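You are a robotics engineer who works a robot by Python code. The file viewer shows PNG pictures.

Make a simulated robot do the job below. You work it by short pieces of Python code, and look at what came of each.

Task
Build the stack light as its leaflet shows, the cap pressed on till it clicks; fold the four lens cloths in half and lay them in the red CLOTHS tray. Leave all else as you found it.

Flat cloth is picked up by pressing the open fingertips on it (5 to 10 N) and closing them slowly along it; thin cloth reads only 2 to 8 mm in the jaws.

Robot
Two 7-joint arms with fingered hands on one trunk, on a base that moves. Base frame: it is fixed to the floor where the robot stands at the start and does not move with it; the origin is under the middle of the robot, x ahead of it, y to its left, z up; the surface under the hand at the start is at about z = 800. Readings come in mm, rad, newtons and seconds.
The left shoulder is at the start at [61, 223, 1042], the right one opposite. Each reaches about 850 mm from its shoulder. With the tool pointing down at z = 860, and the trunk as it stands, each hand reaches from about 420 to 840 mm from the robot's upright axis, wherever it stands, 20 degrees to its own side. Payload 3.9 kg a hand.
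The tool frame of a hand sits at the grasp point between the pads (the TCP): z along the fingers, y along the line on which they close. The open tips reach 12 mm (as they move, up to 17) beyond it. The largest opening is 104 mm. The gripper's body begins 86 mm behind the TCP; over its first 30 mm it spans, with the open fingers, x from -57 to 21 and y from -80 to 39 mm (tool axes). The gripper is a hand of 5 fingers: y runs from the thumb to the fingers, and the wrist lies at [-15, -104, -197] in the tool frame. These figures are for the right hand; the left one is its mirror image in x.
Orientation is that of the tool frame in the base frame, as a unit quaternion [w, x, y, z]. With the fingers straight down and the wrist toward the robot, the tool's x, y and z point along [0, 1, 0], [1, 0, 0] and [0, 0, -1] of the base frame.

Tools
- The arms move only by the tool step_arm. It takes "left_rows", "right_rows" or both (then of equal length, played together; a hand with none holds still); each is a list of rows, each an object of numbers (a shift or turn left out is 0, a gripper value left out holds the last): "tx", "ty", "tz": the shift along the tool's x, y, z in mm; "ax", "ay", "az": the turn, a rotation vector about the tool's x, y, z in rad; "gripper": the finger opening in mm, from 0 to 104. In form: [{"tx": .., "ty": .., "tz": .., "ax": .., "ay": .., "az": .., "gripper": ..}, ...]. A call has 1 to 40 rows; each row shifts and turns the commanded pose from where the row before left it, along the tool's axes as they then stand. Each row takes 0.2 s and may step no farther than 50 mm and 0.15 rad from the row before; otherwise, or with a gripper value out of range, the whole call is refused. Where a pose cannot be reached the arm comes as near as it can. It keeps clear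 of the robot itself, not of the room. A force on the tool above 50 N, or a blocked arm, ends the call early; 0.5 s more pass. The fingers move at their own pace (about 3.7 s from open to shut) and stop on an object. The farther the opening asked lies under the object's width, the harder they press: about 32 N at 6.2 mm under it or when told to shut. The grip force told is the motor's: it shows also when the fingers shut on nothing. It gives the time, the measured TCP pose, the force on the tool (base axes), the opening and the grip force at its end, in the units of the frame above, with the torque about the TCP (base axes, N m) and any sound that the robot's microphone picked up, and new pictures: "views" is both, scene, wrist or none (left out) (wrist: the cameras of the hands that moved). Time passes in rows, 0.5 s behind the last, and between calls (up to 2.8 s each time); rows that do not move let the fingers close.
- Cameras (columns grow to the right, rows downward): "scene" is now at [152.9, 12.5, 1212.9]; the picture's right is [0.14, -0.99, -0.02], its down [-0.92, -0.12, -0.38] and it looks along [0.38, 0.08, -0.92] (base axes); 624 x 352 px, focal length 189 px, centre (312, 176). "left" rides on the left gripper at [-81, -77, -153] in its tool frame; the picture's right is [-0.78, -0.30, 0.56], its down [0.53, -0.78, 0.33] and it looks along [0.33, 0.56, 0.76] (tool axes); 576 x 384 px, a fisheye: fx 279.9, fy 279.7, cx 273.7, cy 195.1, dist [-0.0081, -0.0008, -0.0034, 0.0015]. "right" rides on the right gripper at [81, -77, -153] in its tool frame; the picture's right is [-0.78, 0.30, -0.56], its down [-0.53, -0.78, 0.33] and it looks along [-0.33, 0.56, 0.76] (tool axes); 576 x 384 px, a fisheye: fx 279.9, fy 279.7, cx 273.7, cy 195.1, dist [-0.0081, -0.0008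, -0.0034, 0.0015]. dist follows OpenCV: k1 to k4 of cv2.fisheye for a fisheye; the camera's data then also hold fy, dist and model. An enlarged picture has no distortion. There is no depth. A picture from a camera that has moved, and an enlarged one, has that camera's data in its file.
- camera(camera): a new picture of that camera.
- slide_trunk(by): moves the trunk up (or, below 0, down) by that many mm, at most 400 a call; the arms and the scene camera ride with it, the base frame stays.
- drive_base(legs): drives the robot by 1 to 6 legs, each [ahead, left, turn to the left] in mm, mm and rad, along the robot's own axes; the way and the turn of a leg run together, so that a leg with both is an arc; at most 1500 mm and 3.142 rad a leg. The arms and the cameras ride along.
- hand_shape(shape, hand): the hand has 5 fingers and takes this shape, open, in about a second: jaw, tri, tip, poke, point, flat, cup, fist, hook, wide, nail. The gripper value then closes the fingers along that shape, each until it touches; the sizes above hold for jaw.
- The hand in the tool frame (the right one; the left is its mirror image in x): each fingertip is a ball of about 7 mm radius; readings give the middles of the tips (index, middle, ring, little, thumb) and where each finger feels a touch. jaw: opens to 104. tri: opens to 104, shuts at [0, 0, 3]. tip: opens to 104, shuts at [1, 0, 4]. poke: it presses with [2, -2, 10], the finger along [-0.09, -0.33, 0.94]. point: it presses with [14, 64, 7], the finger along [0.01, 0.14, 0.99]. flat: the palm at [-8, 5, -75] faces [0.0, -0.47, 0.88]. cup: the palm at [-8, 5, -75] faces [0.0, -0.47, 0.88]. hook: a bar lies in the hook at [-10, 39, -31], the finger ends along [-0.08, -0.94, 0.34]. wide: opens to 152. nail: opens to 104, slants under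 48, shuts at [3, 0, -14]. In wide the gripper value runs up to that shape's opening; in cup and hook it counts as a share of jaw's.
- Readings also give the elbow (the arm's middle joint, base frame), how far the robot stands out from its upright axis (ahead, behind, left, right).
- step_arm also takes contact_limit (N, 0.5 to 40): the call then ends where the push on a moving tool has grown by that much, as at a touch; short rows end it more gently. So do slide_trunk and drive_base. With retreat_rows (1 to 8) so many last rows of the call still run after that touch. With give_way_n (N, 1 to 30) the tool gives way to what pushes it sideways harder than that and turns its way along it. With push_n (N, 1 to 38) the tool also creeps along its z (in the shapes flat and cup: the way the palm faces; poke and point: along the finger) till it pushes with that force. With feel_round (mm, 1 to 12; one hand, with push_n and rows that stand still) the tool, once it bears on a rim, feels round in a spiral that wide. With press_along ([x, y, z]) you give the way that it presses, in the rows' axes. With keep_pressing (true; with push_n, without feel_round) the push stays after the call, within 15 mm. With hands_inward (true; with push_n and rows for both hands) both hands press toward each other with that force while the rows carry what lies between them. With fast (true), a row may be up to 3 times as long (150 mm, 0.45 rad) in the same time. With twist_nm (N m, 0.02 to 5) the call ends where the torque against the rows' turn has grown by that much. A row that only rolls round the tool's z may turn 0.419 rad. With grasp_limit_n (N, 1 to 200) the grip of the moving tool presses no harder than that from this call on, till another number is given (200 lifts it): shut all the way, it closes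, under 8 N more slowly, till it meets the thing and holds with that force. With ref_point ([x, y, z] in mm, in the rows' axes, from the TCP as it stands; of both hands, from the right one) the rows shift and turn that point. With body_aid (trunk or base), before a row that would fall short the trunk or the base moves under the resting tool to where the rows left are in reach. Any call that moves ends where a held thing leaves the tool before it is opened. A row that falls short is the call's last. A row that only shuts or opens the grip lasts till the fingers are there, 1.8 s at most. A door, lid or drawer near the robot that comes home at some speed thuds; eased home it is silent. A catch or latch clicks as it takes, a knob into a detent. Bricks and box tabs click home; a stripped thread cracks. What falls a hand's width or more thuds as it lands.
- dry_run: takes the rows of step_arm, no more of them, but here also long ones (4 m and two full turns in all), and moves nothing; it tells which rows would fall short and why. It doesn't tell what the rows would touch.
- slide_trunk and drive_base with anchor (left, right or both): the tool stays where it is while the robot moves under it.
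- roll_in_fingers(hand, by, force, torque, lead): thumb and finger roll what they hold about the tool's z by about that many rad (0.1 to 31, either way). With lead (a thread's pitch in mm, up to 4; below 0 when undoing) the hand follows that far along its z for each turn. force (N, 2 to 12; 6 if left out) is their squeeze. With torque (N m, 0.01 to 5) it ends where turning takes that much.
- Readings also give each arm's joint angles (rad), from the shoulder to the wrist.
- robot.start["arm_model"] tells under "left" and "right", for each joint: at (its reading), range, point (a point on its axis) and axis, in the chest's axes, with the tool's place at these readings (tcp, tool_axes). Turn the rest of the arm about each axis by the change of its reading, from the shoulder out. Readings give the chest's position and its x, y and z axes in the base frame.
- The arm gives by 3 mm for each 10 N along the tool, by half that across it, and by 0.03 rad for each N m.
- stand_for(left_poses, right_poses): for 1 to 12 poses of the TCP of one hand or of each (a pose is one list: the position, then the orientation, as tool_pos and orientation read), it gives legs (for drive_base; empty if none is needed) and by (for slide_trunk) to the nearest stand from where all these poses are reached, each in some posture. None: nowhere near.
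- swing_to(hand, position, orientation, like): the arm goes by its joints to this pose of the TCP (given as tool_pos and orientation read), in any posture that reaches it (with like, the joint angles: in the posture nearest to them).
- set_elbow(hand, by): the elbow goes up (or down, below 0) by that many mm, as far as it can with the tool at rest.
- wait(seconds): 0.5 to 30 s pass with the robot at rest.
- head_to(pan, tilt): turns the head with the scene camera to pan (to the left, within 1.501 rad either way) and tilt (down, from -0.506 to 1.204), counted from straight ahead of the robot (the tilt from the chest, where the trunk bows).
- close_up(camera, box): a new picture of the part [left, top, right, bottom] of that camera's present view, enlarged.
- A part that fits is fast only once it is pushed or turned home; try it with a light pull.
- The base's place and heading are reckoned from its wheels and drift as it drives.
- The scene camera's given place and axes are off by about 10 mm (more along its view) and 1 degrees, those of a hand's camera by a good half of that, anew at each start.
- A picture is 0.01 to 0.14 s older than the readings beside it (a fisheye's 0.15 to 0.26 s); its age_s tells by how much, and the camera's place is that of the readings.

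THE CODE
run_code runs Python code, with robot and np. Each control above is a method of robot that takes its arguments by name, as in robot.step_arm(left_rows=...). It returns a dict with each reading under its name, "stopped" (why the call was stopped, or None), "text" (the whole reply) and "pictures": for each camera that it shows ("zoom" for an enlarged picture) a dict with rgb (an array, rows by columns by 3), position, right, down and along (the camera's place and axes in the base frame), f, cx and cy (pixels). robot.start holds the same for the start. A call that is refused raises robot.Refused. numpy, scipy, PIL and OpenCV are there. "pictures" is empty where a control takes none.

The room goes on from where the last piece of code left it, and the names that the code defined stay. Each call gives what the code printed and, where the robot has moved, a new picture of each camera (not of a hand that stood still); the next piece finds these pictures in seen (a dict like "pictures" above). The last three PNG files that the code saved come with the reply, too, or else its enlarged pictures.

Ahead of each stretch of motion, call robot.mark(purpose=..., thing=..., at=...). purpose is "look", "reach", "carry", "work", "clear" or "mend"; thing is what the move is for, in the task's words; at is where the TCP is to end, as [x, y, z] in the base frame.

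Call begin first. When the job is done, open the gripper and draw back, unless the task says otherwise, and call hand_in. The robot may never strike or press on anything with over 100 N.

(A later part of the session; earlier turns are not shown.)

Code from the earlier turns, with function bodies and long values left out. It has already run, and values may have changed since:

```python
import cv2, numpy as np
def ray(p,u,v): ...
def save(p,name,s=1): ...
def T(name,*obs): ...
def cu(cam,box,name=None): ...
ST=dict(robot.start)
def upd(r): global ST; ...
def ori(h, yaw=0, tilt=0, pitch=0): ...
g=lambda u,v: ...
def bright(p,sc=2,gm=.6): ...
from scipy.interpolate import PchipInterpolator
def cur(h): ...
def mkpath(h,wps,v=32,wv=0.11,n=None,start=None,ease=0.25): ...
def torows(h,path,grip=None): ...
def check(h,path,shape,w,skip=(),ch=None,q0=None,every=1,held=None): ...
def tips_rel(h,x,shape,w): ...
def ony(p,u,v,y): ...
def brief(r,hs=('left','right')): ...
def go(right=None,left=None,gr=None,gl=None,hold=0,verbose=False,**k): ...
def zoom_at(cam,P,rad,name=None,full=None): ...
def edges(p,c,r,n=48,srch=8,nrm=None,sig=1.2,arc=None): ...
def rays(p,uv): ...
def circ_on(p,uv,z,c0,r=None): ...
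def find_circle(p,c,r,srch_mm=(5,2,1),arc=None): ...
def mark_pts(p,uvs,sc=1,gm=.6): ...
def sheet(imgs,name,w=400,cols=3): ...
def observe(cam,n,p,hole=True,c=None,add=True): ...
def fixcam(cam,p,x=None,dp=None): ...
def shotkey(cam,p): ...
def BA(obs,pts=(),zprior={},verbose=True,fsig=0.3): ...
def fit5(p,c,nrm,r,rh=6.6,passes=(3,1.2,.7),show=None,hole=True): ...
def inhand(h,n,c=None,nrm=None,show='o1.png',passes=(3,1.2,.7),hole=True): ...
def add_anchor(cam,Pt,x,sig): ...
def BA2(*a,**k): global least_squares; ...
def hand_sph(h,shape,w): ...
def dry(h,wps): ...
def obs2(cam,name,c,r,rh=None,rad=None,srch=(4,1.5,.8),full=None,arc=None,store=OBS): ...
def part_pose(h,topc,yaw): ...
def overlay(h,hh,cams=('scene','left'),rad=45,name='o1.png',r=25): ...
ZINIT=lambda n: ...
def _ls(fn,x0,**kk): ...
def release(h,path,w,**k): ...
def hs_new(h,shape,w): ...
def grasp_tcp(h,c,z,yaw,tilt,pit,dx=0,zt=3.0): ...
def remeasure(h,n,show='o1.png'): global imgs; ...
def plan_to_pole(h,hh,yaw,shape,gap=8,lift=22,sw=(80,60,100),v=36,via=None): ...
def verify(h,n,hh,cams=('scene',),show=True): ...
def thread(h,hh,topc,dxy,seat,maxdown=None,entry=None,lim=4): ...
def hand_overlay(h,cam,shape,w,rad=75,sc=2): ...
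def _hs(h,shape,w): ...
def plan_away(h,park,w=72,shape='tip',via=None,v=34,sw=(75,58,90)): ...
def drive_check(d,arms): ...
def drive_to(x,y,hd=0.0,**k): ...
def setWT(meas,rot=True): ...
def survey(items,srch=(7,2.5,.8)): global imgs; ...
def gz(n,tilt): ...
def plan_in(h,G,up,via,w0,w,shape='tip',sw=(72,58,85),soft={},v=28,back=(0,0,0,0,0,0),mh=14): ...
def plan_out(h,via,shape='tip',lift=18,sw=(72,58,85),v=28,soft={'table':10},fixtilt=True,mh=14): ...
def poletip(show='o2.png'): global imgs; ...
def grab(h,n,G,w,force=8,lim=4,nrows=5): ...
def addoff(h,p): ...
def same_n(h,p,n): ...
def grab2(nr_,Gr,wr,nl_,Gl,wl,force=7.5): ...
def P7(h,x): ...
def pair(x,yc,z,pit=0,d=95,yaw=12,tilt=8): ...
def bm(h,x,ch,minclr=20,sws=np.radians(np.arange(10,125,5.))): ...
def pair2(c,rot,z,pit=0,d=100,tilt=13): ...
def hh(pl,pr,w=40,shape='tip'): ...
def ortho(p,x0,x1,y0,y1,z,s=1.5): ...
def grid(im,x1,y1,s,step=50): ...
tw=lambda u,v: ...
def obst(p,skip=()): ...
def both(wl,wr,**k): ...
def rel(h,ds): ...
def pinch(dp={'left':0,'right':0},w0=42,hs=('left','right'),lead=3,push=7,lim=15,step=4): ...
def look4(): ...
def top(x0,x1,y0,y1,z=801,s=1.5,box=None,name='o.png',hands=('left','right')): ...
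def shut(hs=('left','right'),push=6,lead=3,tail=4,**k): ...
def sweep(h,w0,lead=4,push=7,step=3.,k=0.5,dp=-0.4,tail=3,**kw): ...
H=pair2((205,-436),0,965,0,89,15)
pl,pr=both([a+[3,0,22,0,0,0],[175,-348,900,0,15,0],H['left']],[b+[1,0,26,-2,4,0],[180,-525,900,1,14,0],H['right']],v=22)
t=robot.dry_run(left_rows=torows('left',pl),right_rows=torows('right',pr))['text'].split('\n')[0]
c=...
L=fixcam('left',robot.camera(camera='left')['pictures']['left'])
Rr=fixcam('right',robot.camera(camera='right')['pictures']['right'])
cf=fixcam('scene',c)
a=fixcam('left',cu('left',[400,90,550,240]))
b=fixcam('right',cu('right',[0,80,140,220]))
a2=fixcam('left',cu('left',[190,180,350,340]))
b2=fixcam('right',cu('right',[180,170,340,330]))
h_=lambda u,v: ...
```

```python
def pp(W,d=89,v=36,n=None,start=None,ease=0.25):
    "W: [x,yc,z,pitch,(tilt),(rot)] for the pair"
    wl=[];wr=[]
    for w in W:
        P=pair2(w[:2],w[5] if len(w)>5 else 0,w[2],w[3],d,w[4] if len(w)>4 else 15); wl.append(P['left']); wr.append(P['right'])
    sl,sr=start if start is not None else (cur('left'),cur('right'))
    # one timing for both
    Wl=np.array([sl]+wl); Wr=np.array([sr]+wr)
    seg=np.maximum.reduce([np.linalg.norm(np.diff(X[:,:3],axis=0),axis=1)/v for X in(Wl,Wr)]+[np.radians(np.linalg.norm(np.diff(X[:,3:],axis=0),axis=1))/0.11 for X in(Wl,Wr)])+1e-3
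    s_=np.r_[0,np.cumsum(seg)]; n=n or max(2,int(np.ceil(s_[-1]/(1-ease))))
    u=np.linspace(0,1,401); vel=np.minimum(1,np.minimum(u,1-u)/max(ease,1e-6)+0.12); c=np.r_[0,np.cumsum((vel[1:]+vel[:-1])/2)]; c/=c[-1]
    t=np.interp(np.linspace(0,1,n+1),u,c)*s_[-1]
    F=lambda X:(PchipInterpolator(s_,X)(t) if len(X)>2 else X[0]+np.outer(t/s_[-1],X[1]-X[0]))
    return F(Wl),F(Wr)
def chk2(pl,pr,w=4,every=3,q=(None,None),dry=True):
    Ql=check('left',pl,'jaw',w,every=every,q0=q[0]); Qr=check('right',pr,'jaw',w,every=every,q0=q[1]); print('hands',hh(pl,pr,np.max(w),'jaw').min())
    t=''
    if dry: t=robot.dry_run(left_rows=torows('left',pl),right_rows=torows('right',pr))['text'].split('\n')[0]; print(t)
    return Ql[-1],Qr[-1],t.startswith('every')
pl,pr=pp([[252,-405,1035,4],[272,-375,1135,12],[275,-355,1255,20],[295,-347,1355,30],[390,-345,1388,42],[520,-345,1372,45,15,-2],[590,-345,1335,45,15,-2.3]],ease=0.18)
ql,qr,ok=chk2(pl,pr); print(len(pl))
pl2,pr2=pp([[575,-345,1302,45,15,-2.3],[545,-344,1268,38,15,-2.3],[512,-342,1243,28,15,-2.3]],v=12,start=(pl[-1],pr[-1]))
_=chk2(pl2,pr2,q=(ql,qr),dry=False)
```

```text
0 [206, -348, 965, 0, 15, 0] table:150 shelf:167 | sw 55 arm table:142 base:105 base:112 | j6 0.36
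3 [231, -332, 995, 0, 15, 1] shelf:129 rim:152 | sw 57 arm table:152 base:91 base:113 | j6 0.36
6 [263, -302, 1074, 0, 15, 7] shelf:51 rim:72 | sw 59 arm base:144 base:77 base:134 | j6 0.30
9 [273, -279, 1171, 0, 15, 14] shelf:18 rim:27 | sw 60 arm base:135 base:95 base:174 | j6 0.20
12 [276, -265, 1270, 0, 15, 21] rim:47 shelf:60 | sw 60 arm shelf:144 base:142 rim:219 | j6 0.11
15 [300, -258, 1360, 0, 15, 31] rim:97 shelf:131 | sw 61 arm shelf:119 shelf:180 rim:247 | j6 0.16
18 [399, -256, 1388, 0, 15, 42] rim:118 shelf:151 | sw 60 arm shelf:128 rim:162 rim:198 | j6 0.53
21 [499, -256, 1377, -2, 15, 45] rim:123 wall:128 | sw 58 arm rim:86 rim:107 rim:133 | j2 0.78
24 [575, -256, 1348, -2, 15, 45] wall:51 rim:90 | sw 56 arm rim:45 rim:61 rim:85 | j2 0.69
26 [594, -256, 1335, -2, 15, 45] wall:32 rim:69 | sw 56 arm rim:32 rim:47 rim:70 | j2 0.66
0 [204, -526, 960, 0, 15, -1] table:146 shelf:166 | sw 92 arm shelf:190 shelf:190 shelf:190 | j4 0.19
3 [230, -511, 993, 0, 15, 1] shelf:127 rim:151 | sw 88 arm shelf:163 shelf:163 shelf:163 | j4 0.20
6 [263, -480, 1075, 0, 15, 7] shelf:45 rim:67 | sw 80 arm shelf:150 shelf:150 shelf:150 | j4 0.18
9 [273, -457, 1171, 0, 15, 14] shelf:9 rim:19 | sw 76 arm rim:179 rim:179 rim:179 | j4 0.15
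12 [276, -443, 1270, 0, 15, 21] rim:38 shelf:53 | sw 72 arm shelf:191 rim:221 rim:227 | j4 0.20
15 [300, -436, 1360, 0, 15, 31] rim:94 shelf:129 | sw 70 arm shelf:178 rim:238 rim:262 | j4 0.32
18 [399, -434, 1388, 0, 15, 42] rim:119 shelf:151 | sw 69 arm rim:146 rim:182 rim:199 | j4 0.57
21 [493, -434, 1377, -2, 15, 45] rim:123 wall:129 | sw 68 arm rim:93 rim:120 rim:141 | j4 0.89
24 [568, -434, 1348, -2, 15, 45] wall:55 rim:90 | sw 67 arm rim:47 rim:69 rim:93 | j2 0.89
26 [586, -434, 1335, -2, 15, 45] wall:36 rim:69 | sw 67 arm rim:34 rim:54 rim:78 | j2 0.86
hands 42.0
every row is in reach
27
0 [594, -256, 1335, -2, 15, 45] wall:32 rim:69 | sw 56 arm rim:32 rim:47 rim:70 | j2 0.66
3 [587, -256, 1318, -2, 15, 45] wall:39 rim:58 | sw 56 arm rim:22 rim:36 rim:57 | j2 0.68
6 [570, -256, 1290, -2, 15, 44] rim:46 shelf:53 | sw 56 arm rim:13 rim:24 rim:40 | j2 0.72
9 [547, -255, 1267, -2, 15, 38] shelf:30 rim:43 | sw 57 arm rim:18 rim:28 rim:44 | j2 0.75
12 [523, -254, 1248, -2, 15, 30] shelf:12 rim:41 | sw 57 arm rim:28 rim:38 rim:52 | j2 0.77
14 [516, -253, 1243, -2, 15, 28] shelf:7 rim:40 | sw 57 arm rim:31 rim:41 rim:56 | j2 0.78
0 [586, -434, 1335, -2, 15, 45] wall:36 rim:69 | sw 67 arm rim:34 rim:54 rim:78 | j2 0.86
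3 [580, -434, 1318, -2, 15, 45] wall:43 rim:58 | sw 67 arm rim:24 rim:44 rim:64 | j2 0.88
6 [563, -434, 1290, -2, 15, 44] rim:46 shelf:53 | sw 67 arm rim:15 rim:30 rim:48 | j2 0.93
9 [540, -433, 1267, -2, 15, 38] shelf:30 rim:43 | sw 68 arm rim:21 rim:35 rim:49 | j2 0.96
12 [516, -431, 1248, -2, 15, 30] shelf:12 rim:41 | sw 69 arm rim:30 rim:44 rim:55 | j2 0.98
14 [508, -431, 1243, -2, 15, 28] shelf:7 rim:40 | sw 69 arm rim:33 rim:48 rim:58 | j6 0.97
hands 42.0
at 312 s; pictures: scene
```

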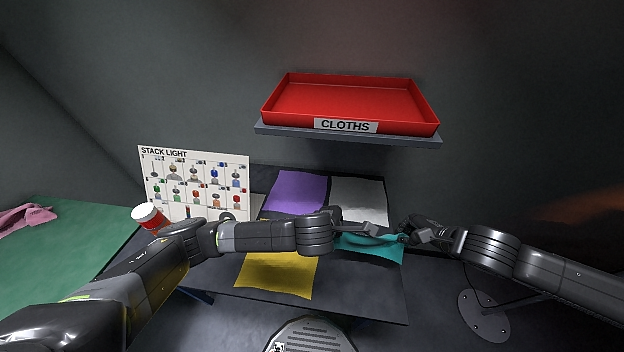

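```python
pl,pr=pp([[245,-400,1035,3],[258,-365,1135,11],[268,-350,1255,24],[297,-347,1355,34],[390,-345,1388,42],[520,-345,1372,43,15,-2],[588,-345,1338,43,15,-2.3]],ease=0.18)
ql,qr,ok=chk2(pl,pr,every=2)
if ok:
    robot.mark(purpose='carry',thing='teal lens cloth',at=[584,-434,1338])
    r=go(left=pl,right=pr,contact_limit=None) if False else go(left=pl,right=pr)
    c=cu('scene',[265,20,425,135]); save(bright(c,2,.7),'z.png')
```

```text
0 [206, -348, 965, 0, 15, 0] table:150 shelf:167 | sw 55 arm table:142 base:105 base:112 | j6 0.36
2 [219, -338, 981, 0, 15, 0] shelf:147 table:166 | sw 56 arm table:147 base:96 base:111 | j6 0.36
4 [241, -317, 1022, 0, 15, 2] shelf:102 rim:125 | sw 58 arm base:157 base:80 base:116 | j6 0.34
6 [253, -291, 1082, 0, 15, 6] shelf:54 rim:74 | sw 59 arm base:139 base:72 base:134 | j4 0.26
8 [259, -274, 1148, 0, 15, 12] shelf:31 rim:47 | sw 60 arm base:129 base:83 base:162 | j6 0.20
10 [264, -264, 1216, 0, 15, 20] rim:41 shelf:45 | sw 61 arm base:135 base:108 base:194 | j6 0.14
12 [273, -260, 1286, 0, 15, 27] rim:58 shelf:75 | sw 62 arm shelf:144 base:144 base:226 | j6 0.12
14 [294, -258, 1351, 0, 15, 33] rim:91 shelf:124 | sw 62 arm shelf:123 base:177 rim:246 | j6 0.17
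16 [350, -256, 1382, 0, 15, 40] rim:105 shelf:145 | sw 61 arm shelf:127 base:176 rim:226 | j6 0.37
18 [421, -256, 1387, 0, 15, 42] rim:122 shelf:150 | sw 60 arm rim:123 rim:151 rim:185 | j6 0.60
20 [489, -256, 1378, -2, 15, 43] rim:129 wall:137 | sw 58 arm rim:92 rim:116 rim:143 | j2 0.78
22 [551, -256, 1362, -2, 15, 43] wall:75 rim:114 | sw 57 arm rim:62 rim:82 rim:108 | j2 0.71
24 [585, -256, 1342, -2, 15, 43] wall:41 rim:80 | sw 56 arm rim:43 rim:59 rim:82 | j2 0.66
25 [592, -256, 1338, -2, 15, 43] wall:34 rim:73 | sw 56 arm rim:39 rim:55 rim:77 | j2 0.65
0 [204, -526, 960, 0, 15, -1] table:146 shelf:166 | sw 92 arm shelf:190 shelf:190 shelf:190 | j4 0.19
2 [217, -516, 978, 0, 15, 0] shelf:147 table:164 | sw 89 arm shelf:174 shelf:174 shelf:174 | j4 0.19
4 [241, -495, 1021, 0, 15, 2] shelf:98 rim:121 | sw 84 arm shelf:155 shelf:155 shelf:155 | j4 0.19
6 [253, -469, 1083, 0, 15, 6] shelf:48 rim:68 | sw 80 arm shelf:160 shelf:160 shelf:160 | j4 0.15
8 [259, -452, 1148, 0, 15, 12] shelf:23 rim:39 | sw 76 arm rim:182 rim:182 rim:182 | j4 0.12
10 [264, -442, 1216, 0, 15, 20] rim:32 shelf:36 | sw 74 arm shelf:197 rim:211 rim:211 | j4 0.10
12 [273, -438, 1286, 0, 15, 27] rim:50 shelf:69 | sw 72 arm shelf:195 rim:231 rim:240 | j4 0.15
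14 [294, -436, 1351, 0, 15, 33] rim:87 shelf:122 | sw 70 arm shelf:185 rim:239 rim:258 | j4 0.26
16 [350, -434, 1382, 0, 15, 40] rim:105 shelf:145 | sw 69 arm shelf:168 rim:211 rim:230 | j4 0.42
18 [420, -434, 1387, 0, 15, 42] rim:124 shelf:150 | sw 68 arm rim:135 rim:169 rim:187 | j4 0.64
20 [485, -434, 1378, -2, 15, 43] rim:129 wall:137 | sw 67 arm rim:98 rim:128 rim:151 | j4 0.88
22 [544, -434, 1362, -2, 15, 43] wall:78 rim:114 | sw 67 arm rim:66 rim:91 rim:116 | j2 0.92
24 [578, -434, 1342, -2, 15, 43] wall:44 rim:80 | sw 66 arm rim:44 rim:67 rim:92 | j2 0.86
25 [584, -434, 1338, -2, 15, 43] wall:38 rim:73 | sw 66 arm rim:40 rim:62 rim:87 | j2 0.85
hands 42.0
every row is in reach
t 318.7 stopped: None | base [-153.9, -291.1, -0.018] chest [-179.0, -295.8, 1274.7] [0.9999, -0.0162, -0.0031]
   right [583.6, -435.4, 1338.5, -2.6, 15.1, 43.1] F [-0.6, -0.3, -0.7] T [0.08, -0.13, 0.08] w 0.0 ff 32.1 sw 67 E [152.0, -656.0, 1280.0] q [1.557, 0.469, -1.093, 1.239, 0.592, -0.794, 0.909]
   left [590.6, -255.8, 1338.2, -2.0, 15.2, 43.0] F [0.6, -0.6, -0.3] T [0.02, 0.0, 0.03] w 2.1 ff 31.9 sw 61 E [182.0, -3.0, 1270.0] q [1.52, 0.281, -0.995, 1.147, 0.499, -0.824, 0.867]
   > left joints allow a turn about the tool's z of: [0.524, -1.396]
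   > right joints allow a turn about the tool's z of: [1.571, -0.349]
at 319 s; pictures: scene, right, left, z.png
```

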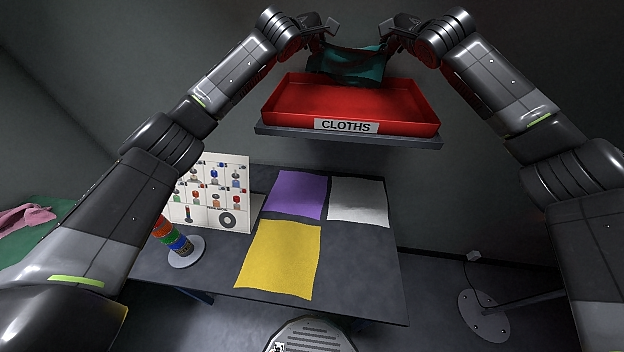

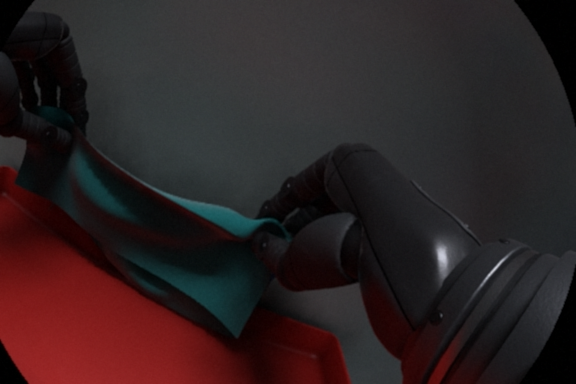

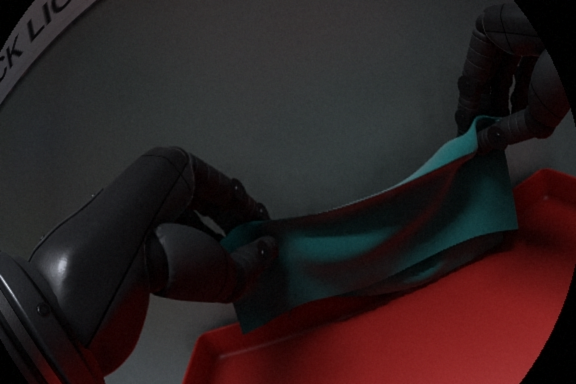

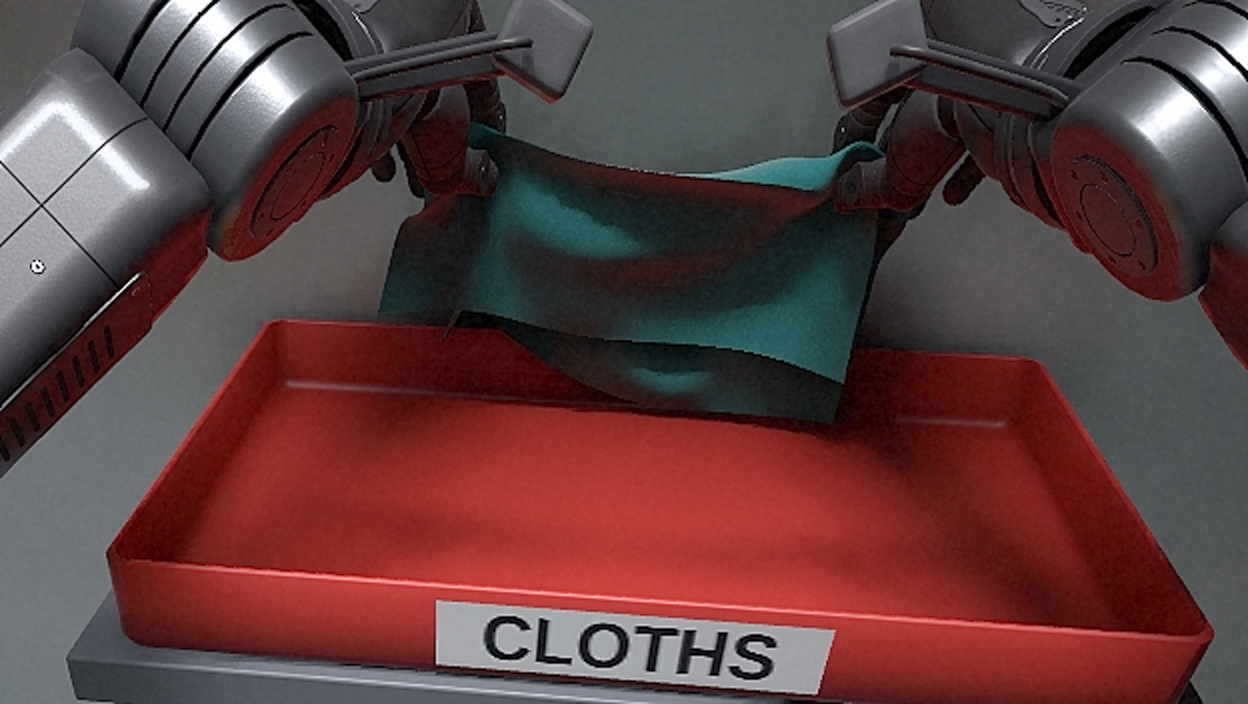

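```python
cf=fixcam('scene',c); L=fixcam('left',robot.camera(camera='left')['pictures']['left']); Rr=fixcam('right',robot.camera(camera='right')['pictures']['right'])
T('NR',(cf,g(843,384)),(Rr,(238,337)),(L,(517,229))); T('NL',(cf,g(379,313)),(L,(243,334)),(Rr,(17,187)))
print('FR on x',[(x,(lambda o,d:(o+d*(x-o[0])/d[0]).round())(*ray(cf,*g(833,422)))) for x in(580,600,620)])
a=fixcam('left',cu('left',[220,170,530,380])); b=fixcam('right',cu('right',[0,130,300,380])); save(np.hstack([bright(a,1.25,.45),bright(b,1.25,.45)]),'z.png')
```

```text
NR [ 574. -449. 1259.] [0.5 0.9 1.1]
NL [ 596. -208. 1276.] [1.6 1.9 2.4]
FR on x [(580, array([ 580., -450., 1238.])), (600, array([ 600., -454., 1231.])), (620, array([ 620., -459., 1223.]))]
at 319 s; pictures: z.png
```

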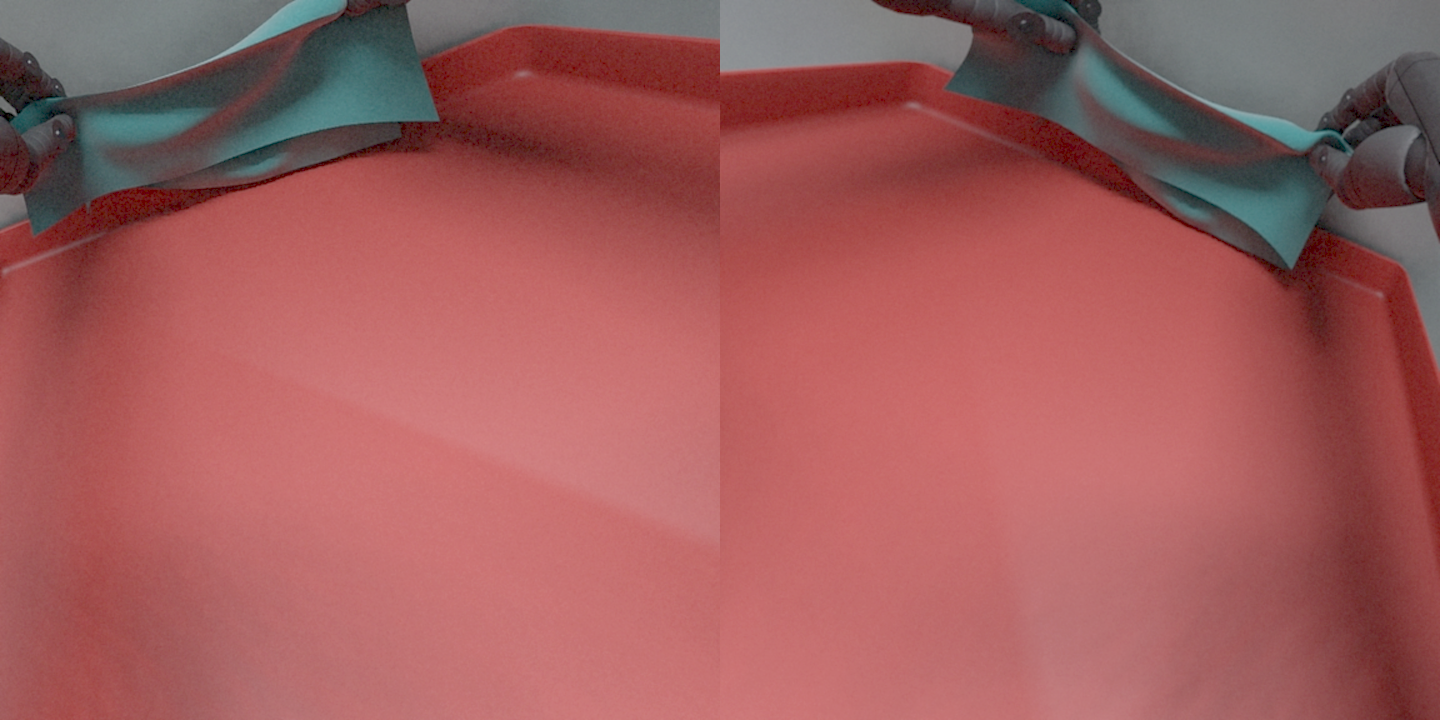

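```python
pl,pr=pp([[520,-345,1378,43],[390,-345,1392,42],[297,-347,1362,34],[268,-350,1262,24],[258,-365,1135,11],[275,-410,1010,3],[312,-430,930,4,15,-1]],ease=0.18)
ql,qr,ok=chk2(pl,pr,every=3)
if ok:
    robot.mark(purpose='mend',thing='teal lens cloth',at=[312,-519,930])
    r=go(left=pl,right=pr)
    c=cu('scene',[300,180,420,280]); save(bright(c,2,.7),'z.png')
```

```text
0 [591, -256, 1338, -2, 15, 43] wall:35 rim:73 | sw 60 arm rim:40 rim:58 rim:82 | j2 0.68
3 [552, -256, 1365, -1, 15, 43] wall:75 rim:116 | sw 61 arm rim:64 rim:87 rim:114 | j2 0.73
6 [459, -256, 1388, 0, 15, 43] rim:136 shelf:151 | sw 63 arm rim:109 rim:139 rim:169 | j6 0.73
9 [353, -256, 1387, 0, 15, 40] rim:110 shelf:150 | sw 66 arm shelf:129 base:189 rim:233 | j6 0.40
12 [282, -259, 1332, 0, 15, 30] rim:79 shelf:110 | sw 66 arm shelf:126 base:180 rim:250 | j6 0.16
15 [264, -264, 1224, 0, 15, 20] rim:43 shelf:48 | sw 65 arm base:126 base:122 rim:214 | j6 0.16
18 [258, -279, 1123, 0, 15, 10] shelf:40 rim:56 | sw 64 arm base:113 base:80 base:170 | j4 0.22
21 [271, -316, 1027, 0, 15, 3] shelf:84 rim:107 | sw 63 arm base:135 base:76 base:134 | j4 0.41
24 [301, -337, 950, -1, 15, 3] shelf:113 rim:135 | sw 62 arm shelf:124 base:86 base:118 | j4 0.64
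26 [314, -341, 930, -1, 15, 4] table:116 shelf:117 | sw 63 arm shelf:124 base:91 base:117 | j6 0.71
0 [584, -435, 1338, -3, 15, 43] wall:39 rim:73 | sw 67 arm rim:39 rim:62 rim:87 | j2 0.86
3 [550, -434, 1365, -1, 15, 43] wall:71 rim:113 | sw 67 arm rim:65 rim:92 rim:117 | j2 0.93
6 [460, -434, 1388, 0, 15, 43] rim:139 shelf:151 | sw 68 arm rim:114 rim:147 rim:169 | j4 0.78
9 [353, -434, 1387, 0, 15, 40] rim:110 shelf:150 | sw 69 arm shelf:167 rim:212 rim:232 | j4 0.42
12 [282, -437, 1332, 0, 15, 30] rim:74 shelf:107 | sw 71 arm shelf:190 rim:241 rim:257 | j4 0.21
15 [264, -442, 1224, 0, 15, 20] rim:34 shelf:39 | sw 74 arm shelf:197 rim:215 rim:215 | j4 0.10
18 [258, -457, 1123, 0, 15, 10] shelf:32 rim:48 | sw 78 arm rim:173 rim:173 rim:173 | j4 0.12
21 [271, -494, 1027, 0, 15, 3] shelf:81 rim:105 | sw 83 arm shelf:127 shelf:127 shelf:127 | j4 0.27
24 [299, -515, 950, -1, 15, 3] shelf:108 rim:132 | sw 86 arm shelf:117 shelf:117 shelf:117 | j4 0.47
26 [310, -519, 930, -1, 15, 4] shelf:113 table:116 | sw 86 arm shelf:120 shelf:120 shelf:120 | j4 0.54
hands 42.0
every row is in reach
t 325.2 stopped: None | base [-153.9, -291.1, -0.018] chest [-181.2, -296.9, 1273.2] [0.9999, -0.0162, -0.0015]
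   right [310.1, -519.1, 930.2, -1.0, 14.7, 3.7] F [-0.8, -0.3, -0.3] T [0.1, -0.16, 0.01] w 0.0 ff 31.8 sw 87 E [-9.0, -799.0, 1172.0] q [0.92, 1.07, -1.318, 1.981, 0.602, -0.824, 1.251]
   left [313.8, -339.5, 929.3, -1.3, 14.7, 3.7] F [1.2, -0.4, -0.8] T [-0.01, 0.08, -0.03] w 2.1 ff 32.0 sw 65 E [119.0, 21.0, 1095.0] q [0.948, 0.365, -1.365, 1.799, 0.34, -1.286, 1.489]
   > left joints allow a turn about the tool's z of: [1.047, -1.92]
   > right joints allow a turn about the tool's z of: [2.269, -0.524]
at 325 s; pictures: scene, right, left, z.png
```

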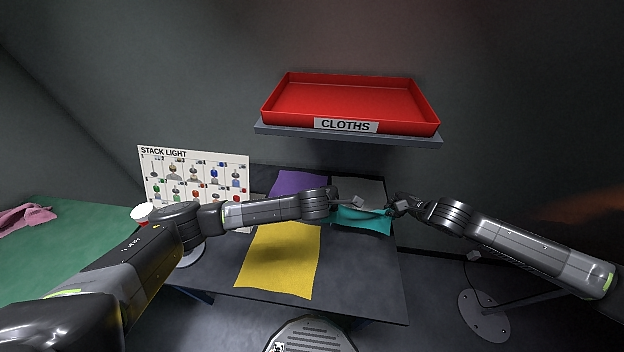

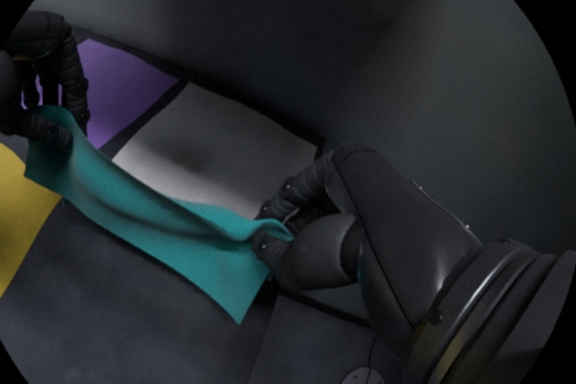

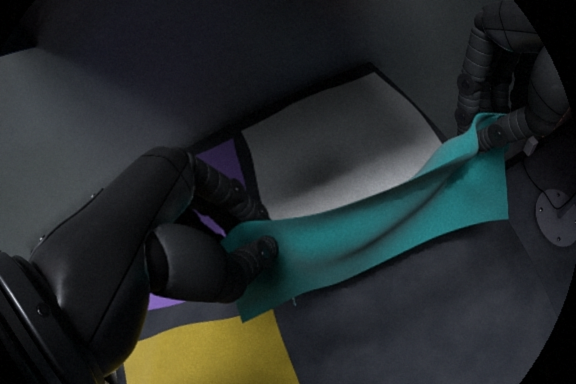

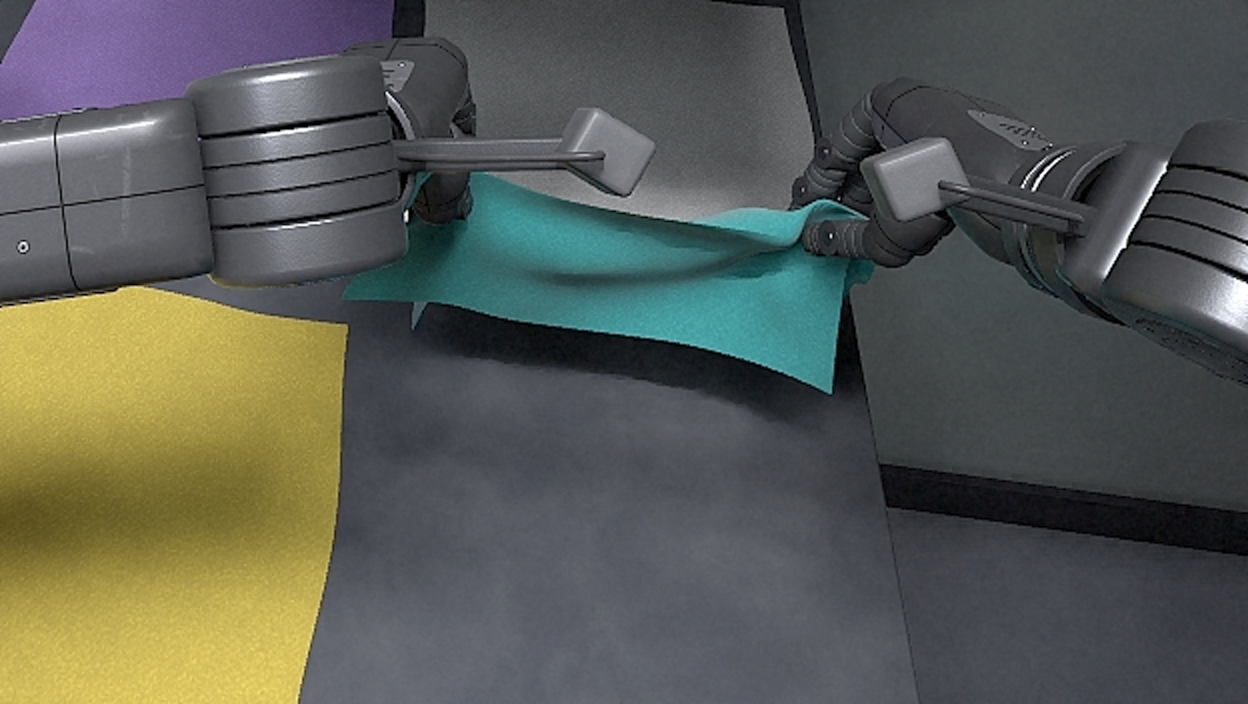

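```python
pl,pr=pp([[308,-430,903,4,15,-1],[288,-430,887,2,15,-1],[256,-430,877,-2,15,-1],[232,-430,868,-7,15,-1]],v=12)
ql,qr,ok=chk2(pl,pr,every=20)
if ok:
    robot.mark(purpose='mend',thing='teal lens cloth',at=[232,-519,868])
    r=go(left=pl,right=pr)
    ps=top(100,380,-600,-280)
```

```text
0 [314, -340, 929, -1, 15, 4] shelf:115 table:116 | sw 65 arm shelf:123 base:89 shelf:122 | j4 0.72
13 [234, -341, 868, -1, 15, -7] table:52 shelf:177 | sw 62 arm table:146 base:93 base:105 | j4 0.66
0 [310, -519, 930, -1, 15, 4] shelf:111 table:116 | sw 87 arm shelf:119 shelf:119 shelf:119 | j4 0.54
13 [230, -519, 868, -1, 15, -7] table:52 shelf:173 | sw 91 arm shelf:180 shelf:180 shelf:180 | j4 0.48
hands 42.0
every row is in reach
t 328.6 stopped: None | base [-153.9, -291.1, -0.018] chest [-181.8, -296.8, 1274.1] [0.9999, -0.0162, -0.001]
   right [230.6, -518.4, 868.3, -1.2, 15.0, -6.6] F [-0.5, -0.6, -0.2] T [0.13, -0.12, 0.04] w 0.0 ff 31.4 sw 91 E [-34.0, -806.0, 1162.0] q [0.778, 1.112, -1.358, 2.042, 0.599, -0.833, 1.293]
   left [233.4, -341.6, 868.6, -0.7, 15.3, -6.7] F [0.7, -0.3, -1.1] T [-0.02, 0.02, -0.02] w 2.1 ff 32.4 sw 61 E [90.0, 24.0, 1060.0] q [0.805, 0.37, -1.4, 1.859, 0.354, -1.332, 1.553]
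   > left joints allow a turn about the tool's z of: [1.047, -1.92]
   > right joints allow a turn about the tool's z of: [2.094, -0.524]
at 329 s; pictures: scene, right, left, o.png
```

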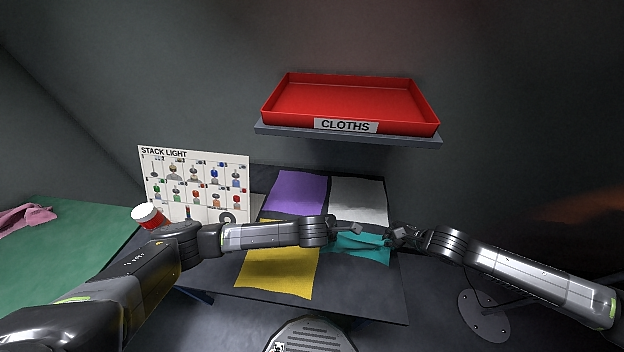

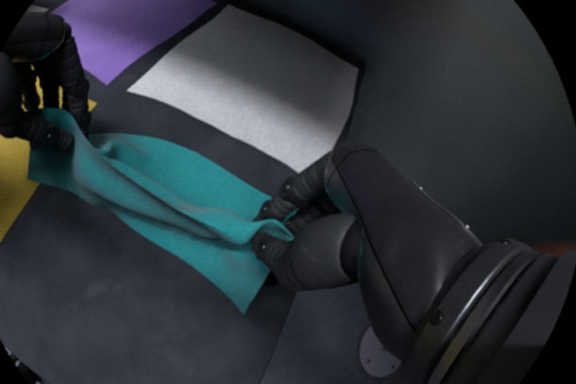

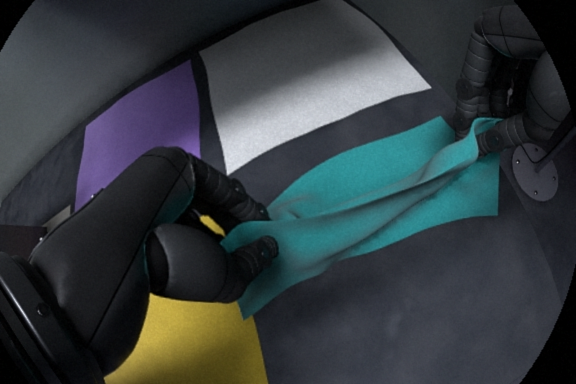

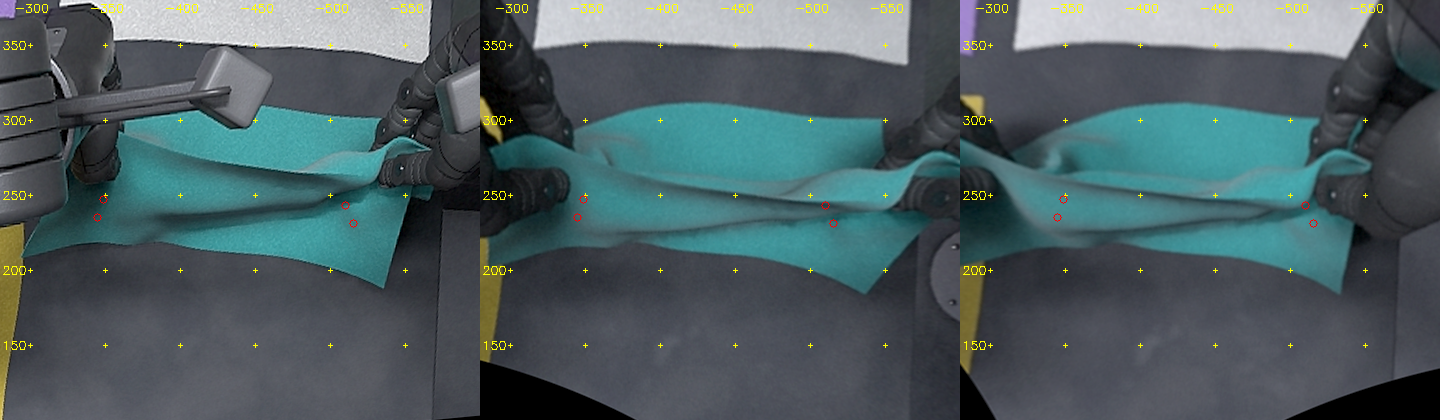

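```python
pl,pr=pp([[243,-430,848,-5,15,-1],[256,-430,824,0,15,-1]],v=11)
robot.mark(purpose='mend',thing='teal lens cloth',at=[256,-519,824])
r=go(left=pl,right=pr)
pl,pr=pp([[254,-430,832,0,15,-1],[240,-430,862,-2,15,-1],[215,-430,868,-4,14,-1]],v=14,d=91)
rl=[dict(gripper=40.)]+torows('left',pl); rr=[dict(gripper=40.)]+torows('right',pr)
r=upd(robot.step_arm(left_rows=rl,right_rows=rr)); brief(r)
ps=top(100,380,-600,-280)
```

```text
t 331.0 stopped: None | base [-153.9, -291.1, -0.018] chest [-181.7, -296.7, 1273.9] [0.9999, -0.0162, -0.001]
   right [254.2, -518.6, 823.8, -0.9, 15.3, -0.5] F [-0.5, -0.5, -0.1] T [0.1, -0.1, 0.03] w 0.0 ff 31.7 sw 91 E [-32.0, -793.0, 1134.0] q [0.682, 1.035, -1.361, 1.897, 0.356, -0.689, 1.393]
   left [257.5, -341.2, 823.8, -1.3, 15.2, -0.1] F [0.8, 0.0, -0.8] T [-0.07, 0.04, -0.05] w 2.1 ff 32.1 sw 62 E [79.0, 20.0, 1047.0] q [0.752, 0.358, -1.459, 1.723, 0.162, -1.164, 1.588]
   > left joints allow a turn about the tool's z of: [6.283, -2.269]
   > right joints allow a turn about the tool's z of: [2.269, -0.524]
t 333.6 stopped: None | base [-153.9, -291.1, -0.018] chest [-182.1, -296.9, 1273.9] [0.9999, -0.0162, -0.0008]
   left [216.7, -338.8, 868.4, -0.5, 13.7, -4.1] F [0.6, -0.4, -1.2] T [0.0, 0.02, -0.01] w 39.8 ff 0.1 sw 60 E [85.0, 25.0, 1055.0] q [0.784, 0.375, -1.436, 1.922, 0.265, -1.389, 1.593]
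   right [212.9, -521.4, 868.4, -1.1, 14.0, -3.6] F [-0.5, -0.7, -0.4] T [0.13, -0.1, 0.03] w 41.6 ff 0.3 sw 92 E [-49.0, -812.0, 1163.0] q [0.712, 1.154, -1.347, 2.117, 0.454, -0.834, 1.375]
at 334 s; pictures: scene, right, left, o.png
```

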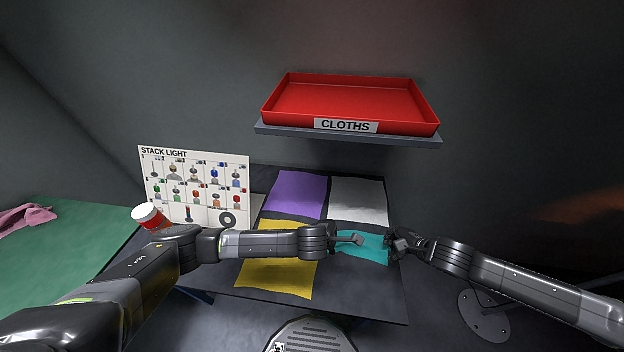

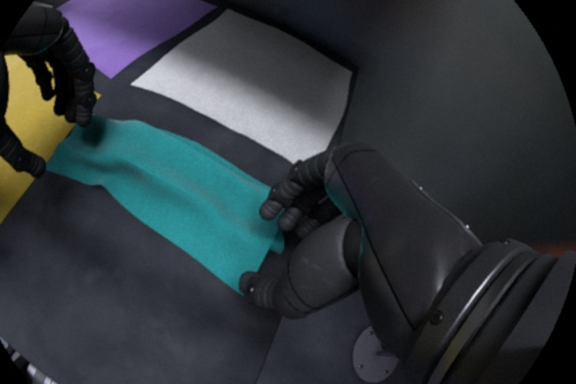

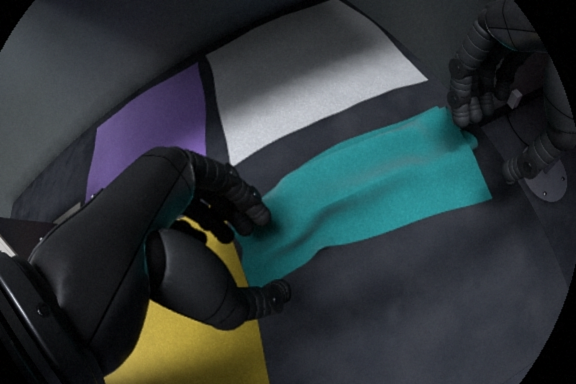

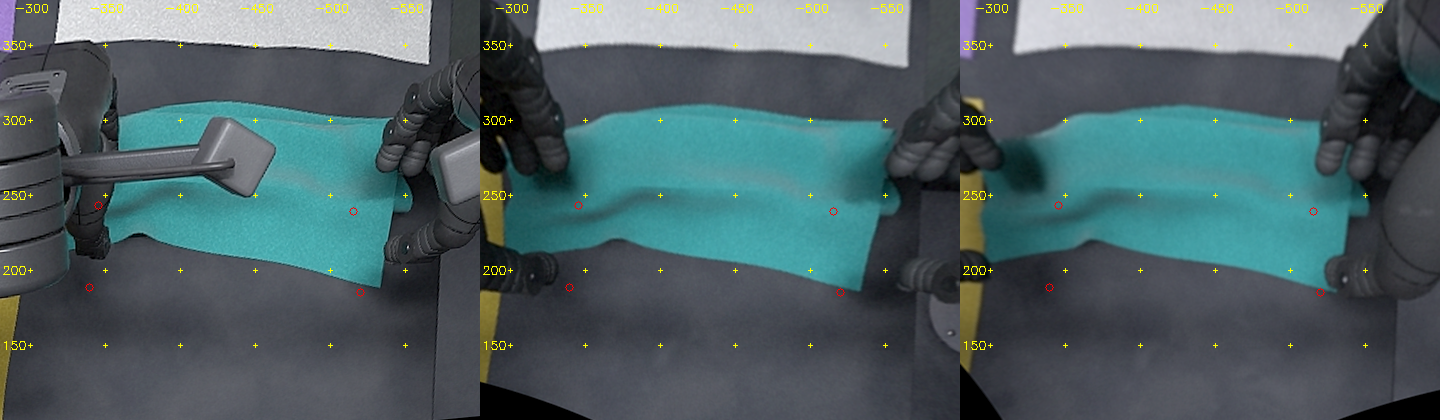

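```python
G={'left':np.array([197,-340,818,0,15,-6]),'right':np.array([181,-503,818,0,15,-6])}
pl,pr=both([G['left']],[G['right']],n=5); ql,qr,ok=chk2(pl,pr,40,every=20)
dl=mkpath('left',[G['left']+[-140,0,-3,0,0,-4]],start=G['left']+[0,0,-3,0,0,0],n=18,ease=0.2); dr=mkpath('right',[G['right']+[-138,-8,-3,0,0,-4]],start=G['right']+[0,0,-3,0,0,0],n=18,ease=0.2)
chk2(dl,dr,40,every=6,q=(ql,qr),dry=False)
print(robot.dry_run(left_rows=torows('left',pl)+torows('left',dl),right_rows=torows('right',pr)+torows('right',dr))['text'].split('\n')[0])
```

```text
0 [217, -339, 868, 0, 14, -4] table:53 shelf:201 | sw 60 arm table:142 base:97 base:103 | j4 0.60
5 [197, -340, 818, 0, 15, -6] table:1 leaf:235 | sw 59 arm table:139 base:108 base:97 | j4 0.67
0 [213, -521, 868, -1, 14, -4] table:53 shelf:199 | sw 92 arm shelf:206 shelf:206 shelf:206 | j4 0.40
5 [181, -503, 818, 0, 15, -6] table:1 shelf:245 | sw 92 arm table:175 table:175 table:175 | j4 0.45
hands 29.0
every row is in reach
0 [197, -340, 815, 0, 15, -6] table:-2 leaf:234 | sw 59 arm table:139 base:109 base:97 | j4 0.68
6 [155, -340, 815, 0, 15, -7] table:-3 leaf:243 | sw 56 arm table:142 base:114 base:96 | j4 0.58
12 [99, -340, 815, 0, 15, -9] table:-4 foot:261 | sw 50 arm table:152 base:126 base:100 | j4 0.48
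18 [57, -340, 815, 0, 15, -10] table:-4 foot:279 | sw 45 arm table:164 base:139 base:109 | j4 0.42
0 [181, -503, 815, 0, 15, -6] table:-2 shelf:247 | sw 92 arm table:172 table:172 table:172 | j4 0.46
6 [139, -505, 815, 0, 15, -7] table:-3 shelf:276 | sw 95 arm table:173 table:173 table:173 | j4 0.36
12 [85, -509, 815, 0, 15, -9] table:-4 shelf:316 | sw 102 arm table:179 table:179 table:179 | j4 0.26
18 [43, -511, 815, 0, 15, -10] table:-4 shelf:348 | sw 109 arm table:190 table:190 table:190 | j4 0.19
hands 29.0
every row is in reach
at 334 s; pictures: scene
```

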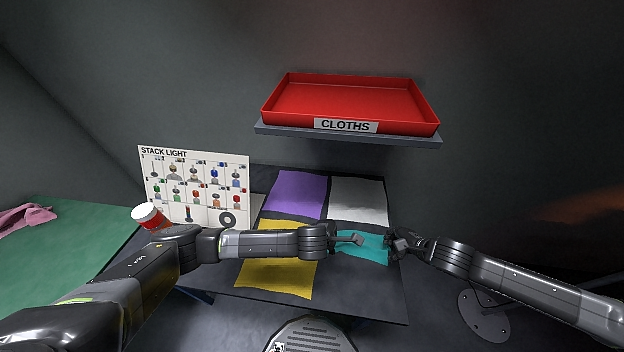

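```python
robot.mark(purpose='mend',thing='teal lens cloth',at=[66,-510,816])
for h in G: G[h][2]=819.5
pl,pr=both([G['left']],[G['right']],n=5); r=go(left=pl,right=pr)
def drag(ds,n=16,push=4,lead=3,**k):
    a={}
    for h,d in ds.items():
        p=mkpath(h,[cur(h)+np.r_[d,0,0,0,0]],n=n,ease=0.2); a[h]=np.vstack([p[:1]]*lead+[p])
    return go(**a,push_n=push,**k)
r=drag({'left':[-115,0],'right':[-112,-6]})
ps=top(20,340,-600,-280)
```

```text
t 335.1 stopped: None | base [-153.9, -291.1, -0.018] chest [-182.3, -296.7, 1274.6] [0.9999, -0.0162, -0.0006]
   right [180.9, -503.0, 818.8, 0.3, 14.7, -6.1] F [-0.7, -0.6, -0.2] T [0.12, -0.13, 0.02] w 41.6 ff 0.2 sw 92 E [-53.0, -802.0, 1137.0] q [0.593, 1.089, -1.375, 2.065, 0.323, -0.796, 1.435]
   left [197.0, -340.1, 818.8, -0.5, 15.1, -5.7] F [0.6, -0.5, -1.4] T [-0.01, 0.01, 0.0] w 39.8 ff 0.1 sw 59 E [65.0, 26.0, 1038.0] q [0.7, 0.379, -1.485, 1.847, 0.188, -1.276, 1.639]
   > left joints allow a turn about the tool's z of: [6.283, -1.92]
   > right joints allow a turn about the tool's z of: [2.094, -0.698]
t 339.4 stopped: None | base [-153.9, -291.0, -0.018] chest [-183.2, -296.4, 1274.5] [0.9999, -0.0161, 0.0002]
   left_touch [None, [15.7, 25.0, 12.6], [31.2, 26.2, 7.7], None, None]
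   right_touch [None, None, [-31.3, 28.5, 8.5], None, None]
   right [69.8, -507.6, 818.3, 0.4, 14.6, -5.6] F [1.9, -0.5, 3.5] T [0.03, -0.25, 0.1] w 41.6 ff 0.1 sw 104 E [-112.0, -822.0, 1155.0] q [0.288, 1.236, -1.365, 2.297, -0.082, -0.838, 1.679]
   left [81.8, -341.8, 817.7, -0.3, 14.9, -5.6] F [2.3, 0.9, 2.2] T [-0.01, -0.08, -0.04] w 40.5 ff 0.0 sw 44 E [12.0, 27.0, 1001.0] q [0.499, 0.379, -1.58, 2.068, -0.072, -1.489, 1.74]
   > left joints allow a turn about the tool's z of: [6.283, -0.873]
   > right joints allow a turn about the tool's z of: [1.745, -5.585]
at 339 s; pictures: scene, right, left, o.png
```

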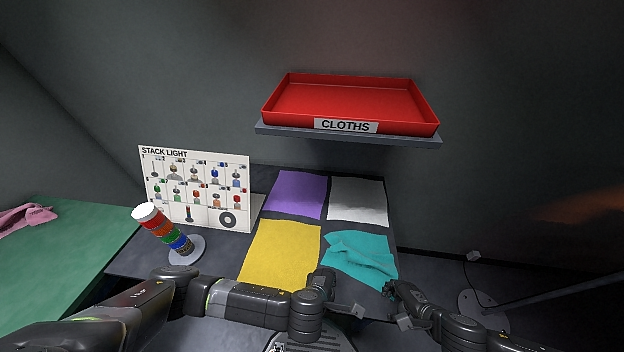

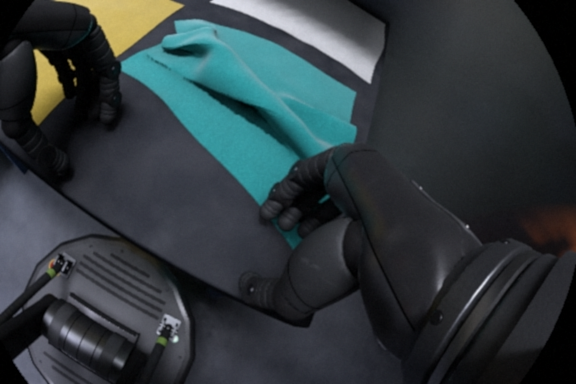

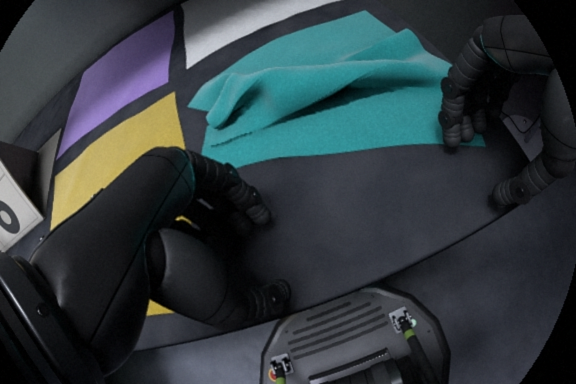

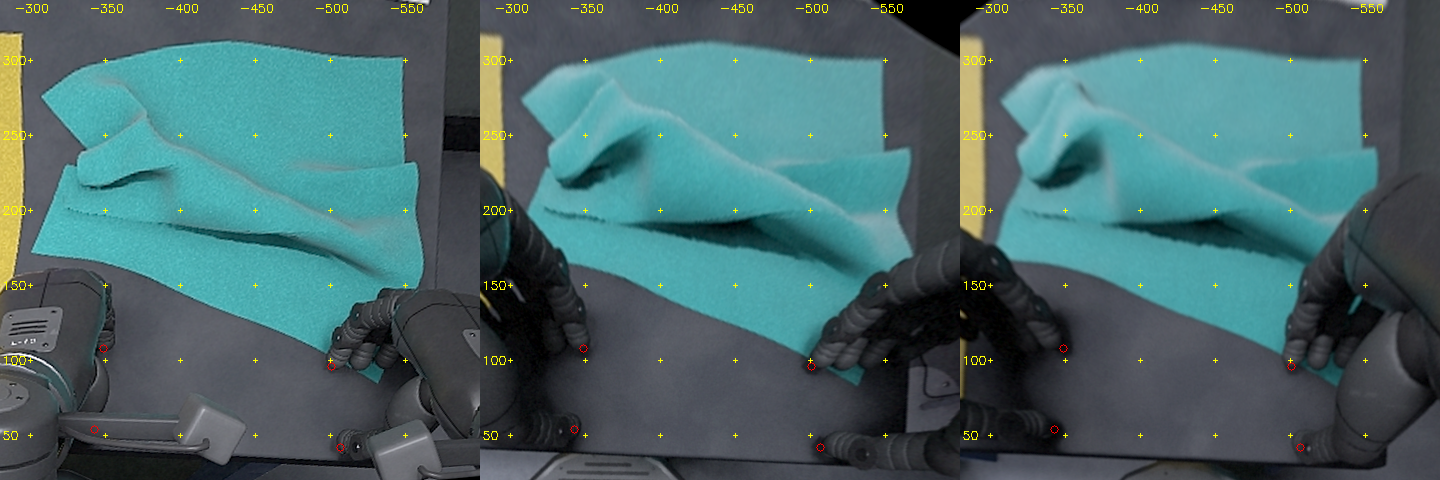

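```python
robot.mark(purpose='mend',thing='teal lens cloth',at=[62,-335,814])
a=cur('left')
pl=mkpath('left',[a+[8,0,14,-1,-1,0],[140,-333,838,-7,8,-6],[166,-329,832,-10,6,-6],[170,-328,818,-10,6,-6]],v=22)
pr=np.array([cur('right')]*len(pl)); print(hh(pl,pr,40,'jaw'))
r=go(left=pl)
p=mkpath('left',[cur('left')+[-108,-4,0,0,0,0]],n=18,ease=0.2); pl=np.vstack([p[:1]]*4+[p])
p=mkpath('right',[cur('right')+[-22,-4,0,0,0,0]],n=7,ease=0.2); pr=np.vstack([p[:1]]*(len(pl)-len(p))+[p]); print(hh(pl,pr,40,'jaw'))
r=go(left=pl,right=pr,push_n=4)
ps=top(20,340,-600,-280)
```

```text
[30. 30. 31. 37. 47. 59. 66. 68.]
t 341.2 stopped: None | base [-153.9, -291.1, -0.018] chest [-182.8, -296.7, 1274.3] [0.9999, -0.0162, -0.0002]
   right_touch [None, None, [-31.1, 26.3, 8.2], None, None]
   left [169.8, -328.6, 816.2, -10.0, 6.2, -6.2] F [0.9, -0.3, -0.1] T [0.03, 0.09, -0.01] w 40.2 ff 0.0 sw 58 E [64.0, 24.0, 1036.0] q [0.696, 0.372, -1.51, 1.895, 0.208, -1.367, 1.431]
   > left joints allow a turn about the tool's z of: [1.222, -1.745]
[68. 68. 68. 68. 68. 67. 64. 60. 55. 50. 46. 42. 38. 34. 31. 29. 28. 28.
 27. 28. 28. 28. 29.]
t 346.2 stopped: None | base [-153.9, -291.1, -0.018] chest [-183.2, -296.7, 1274.3] [0.9999, -0.0161, 0.0001]
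   right_touch [None, None, [-30.6, 28.3, 8.2], None, None]
   right [47.5, -511.6, 818.6, 0.4, 14.6, -5.6] F [2.4, 0.3, 4.1] T [-0.01, -0.23, 0.12] w 41.6 ff 0.1 sw 110 E [-122.0, -826.0, 1163.0] q [0.22, 1.271, -1.37, 2.33, -0.176, -0.836, 1.735]
   left [61.4, -332.6, 815.6, -10.2, 6.2, -6.0] F [2.1, -0.7, 1.5] T [-0.04, -0.02, -0.05] w 40.2 ff 0.0 sw 44 E [16.0, 20.0, 1001.1] q [0.515, 0.356, -1.616, 2.089, -0.033, -1.564, 1.536]
   > left joints allow a turn about the tool's z of: [1.745, -0.698]
   > right joints allow a turn about the tool's z of: [1.745, -5.411]
at 346 s; pictures: scene, right, left, o.png
```

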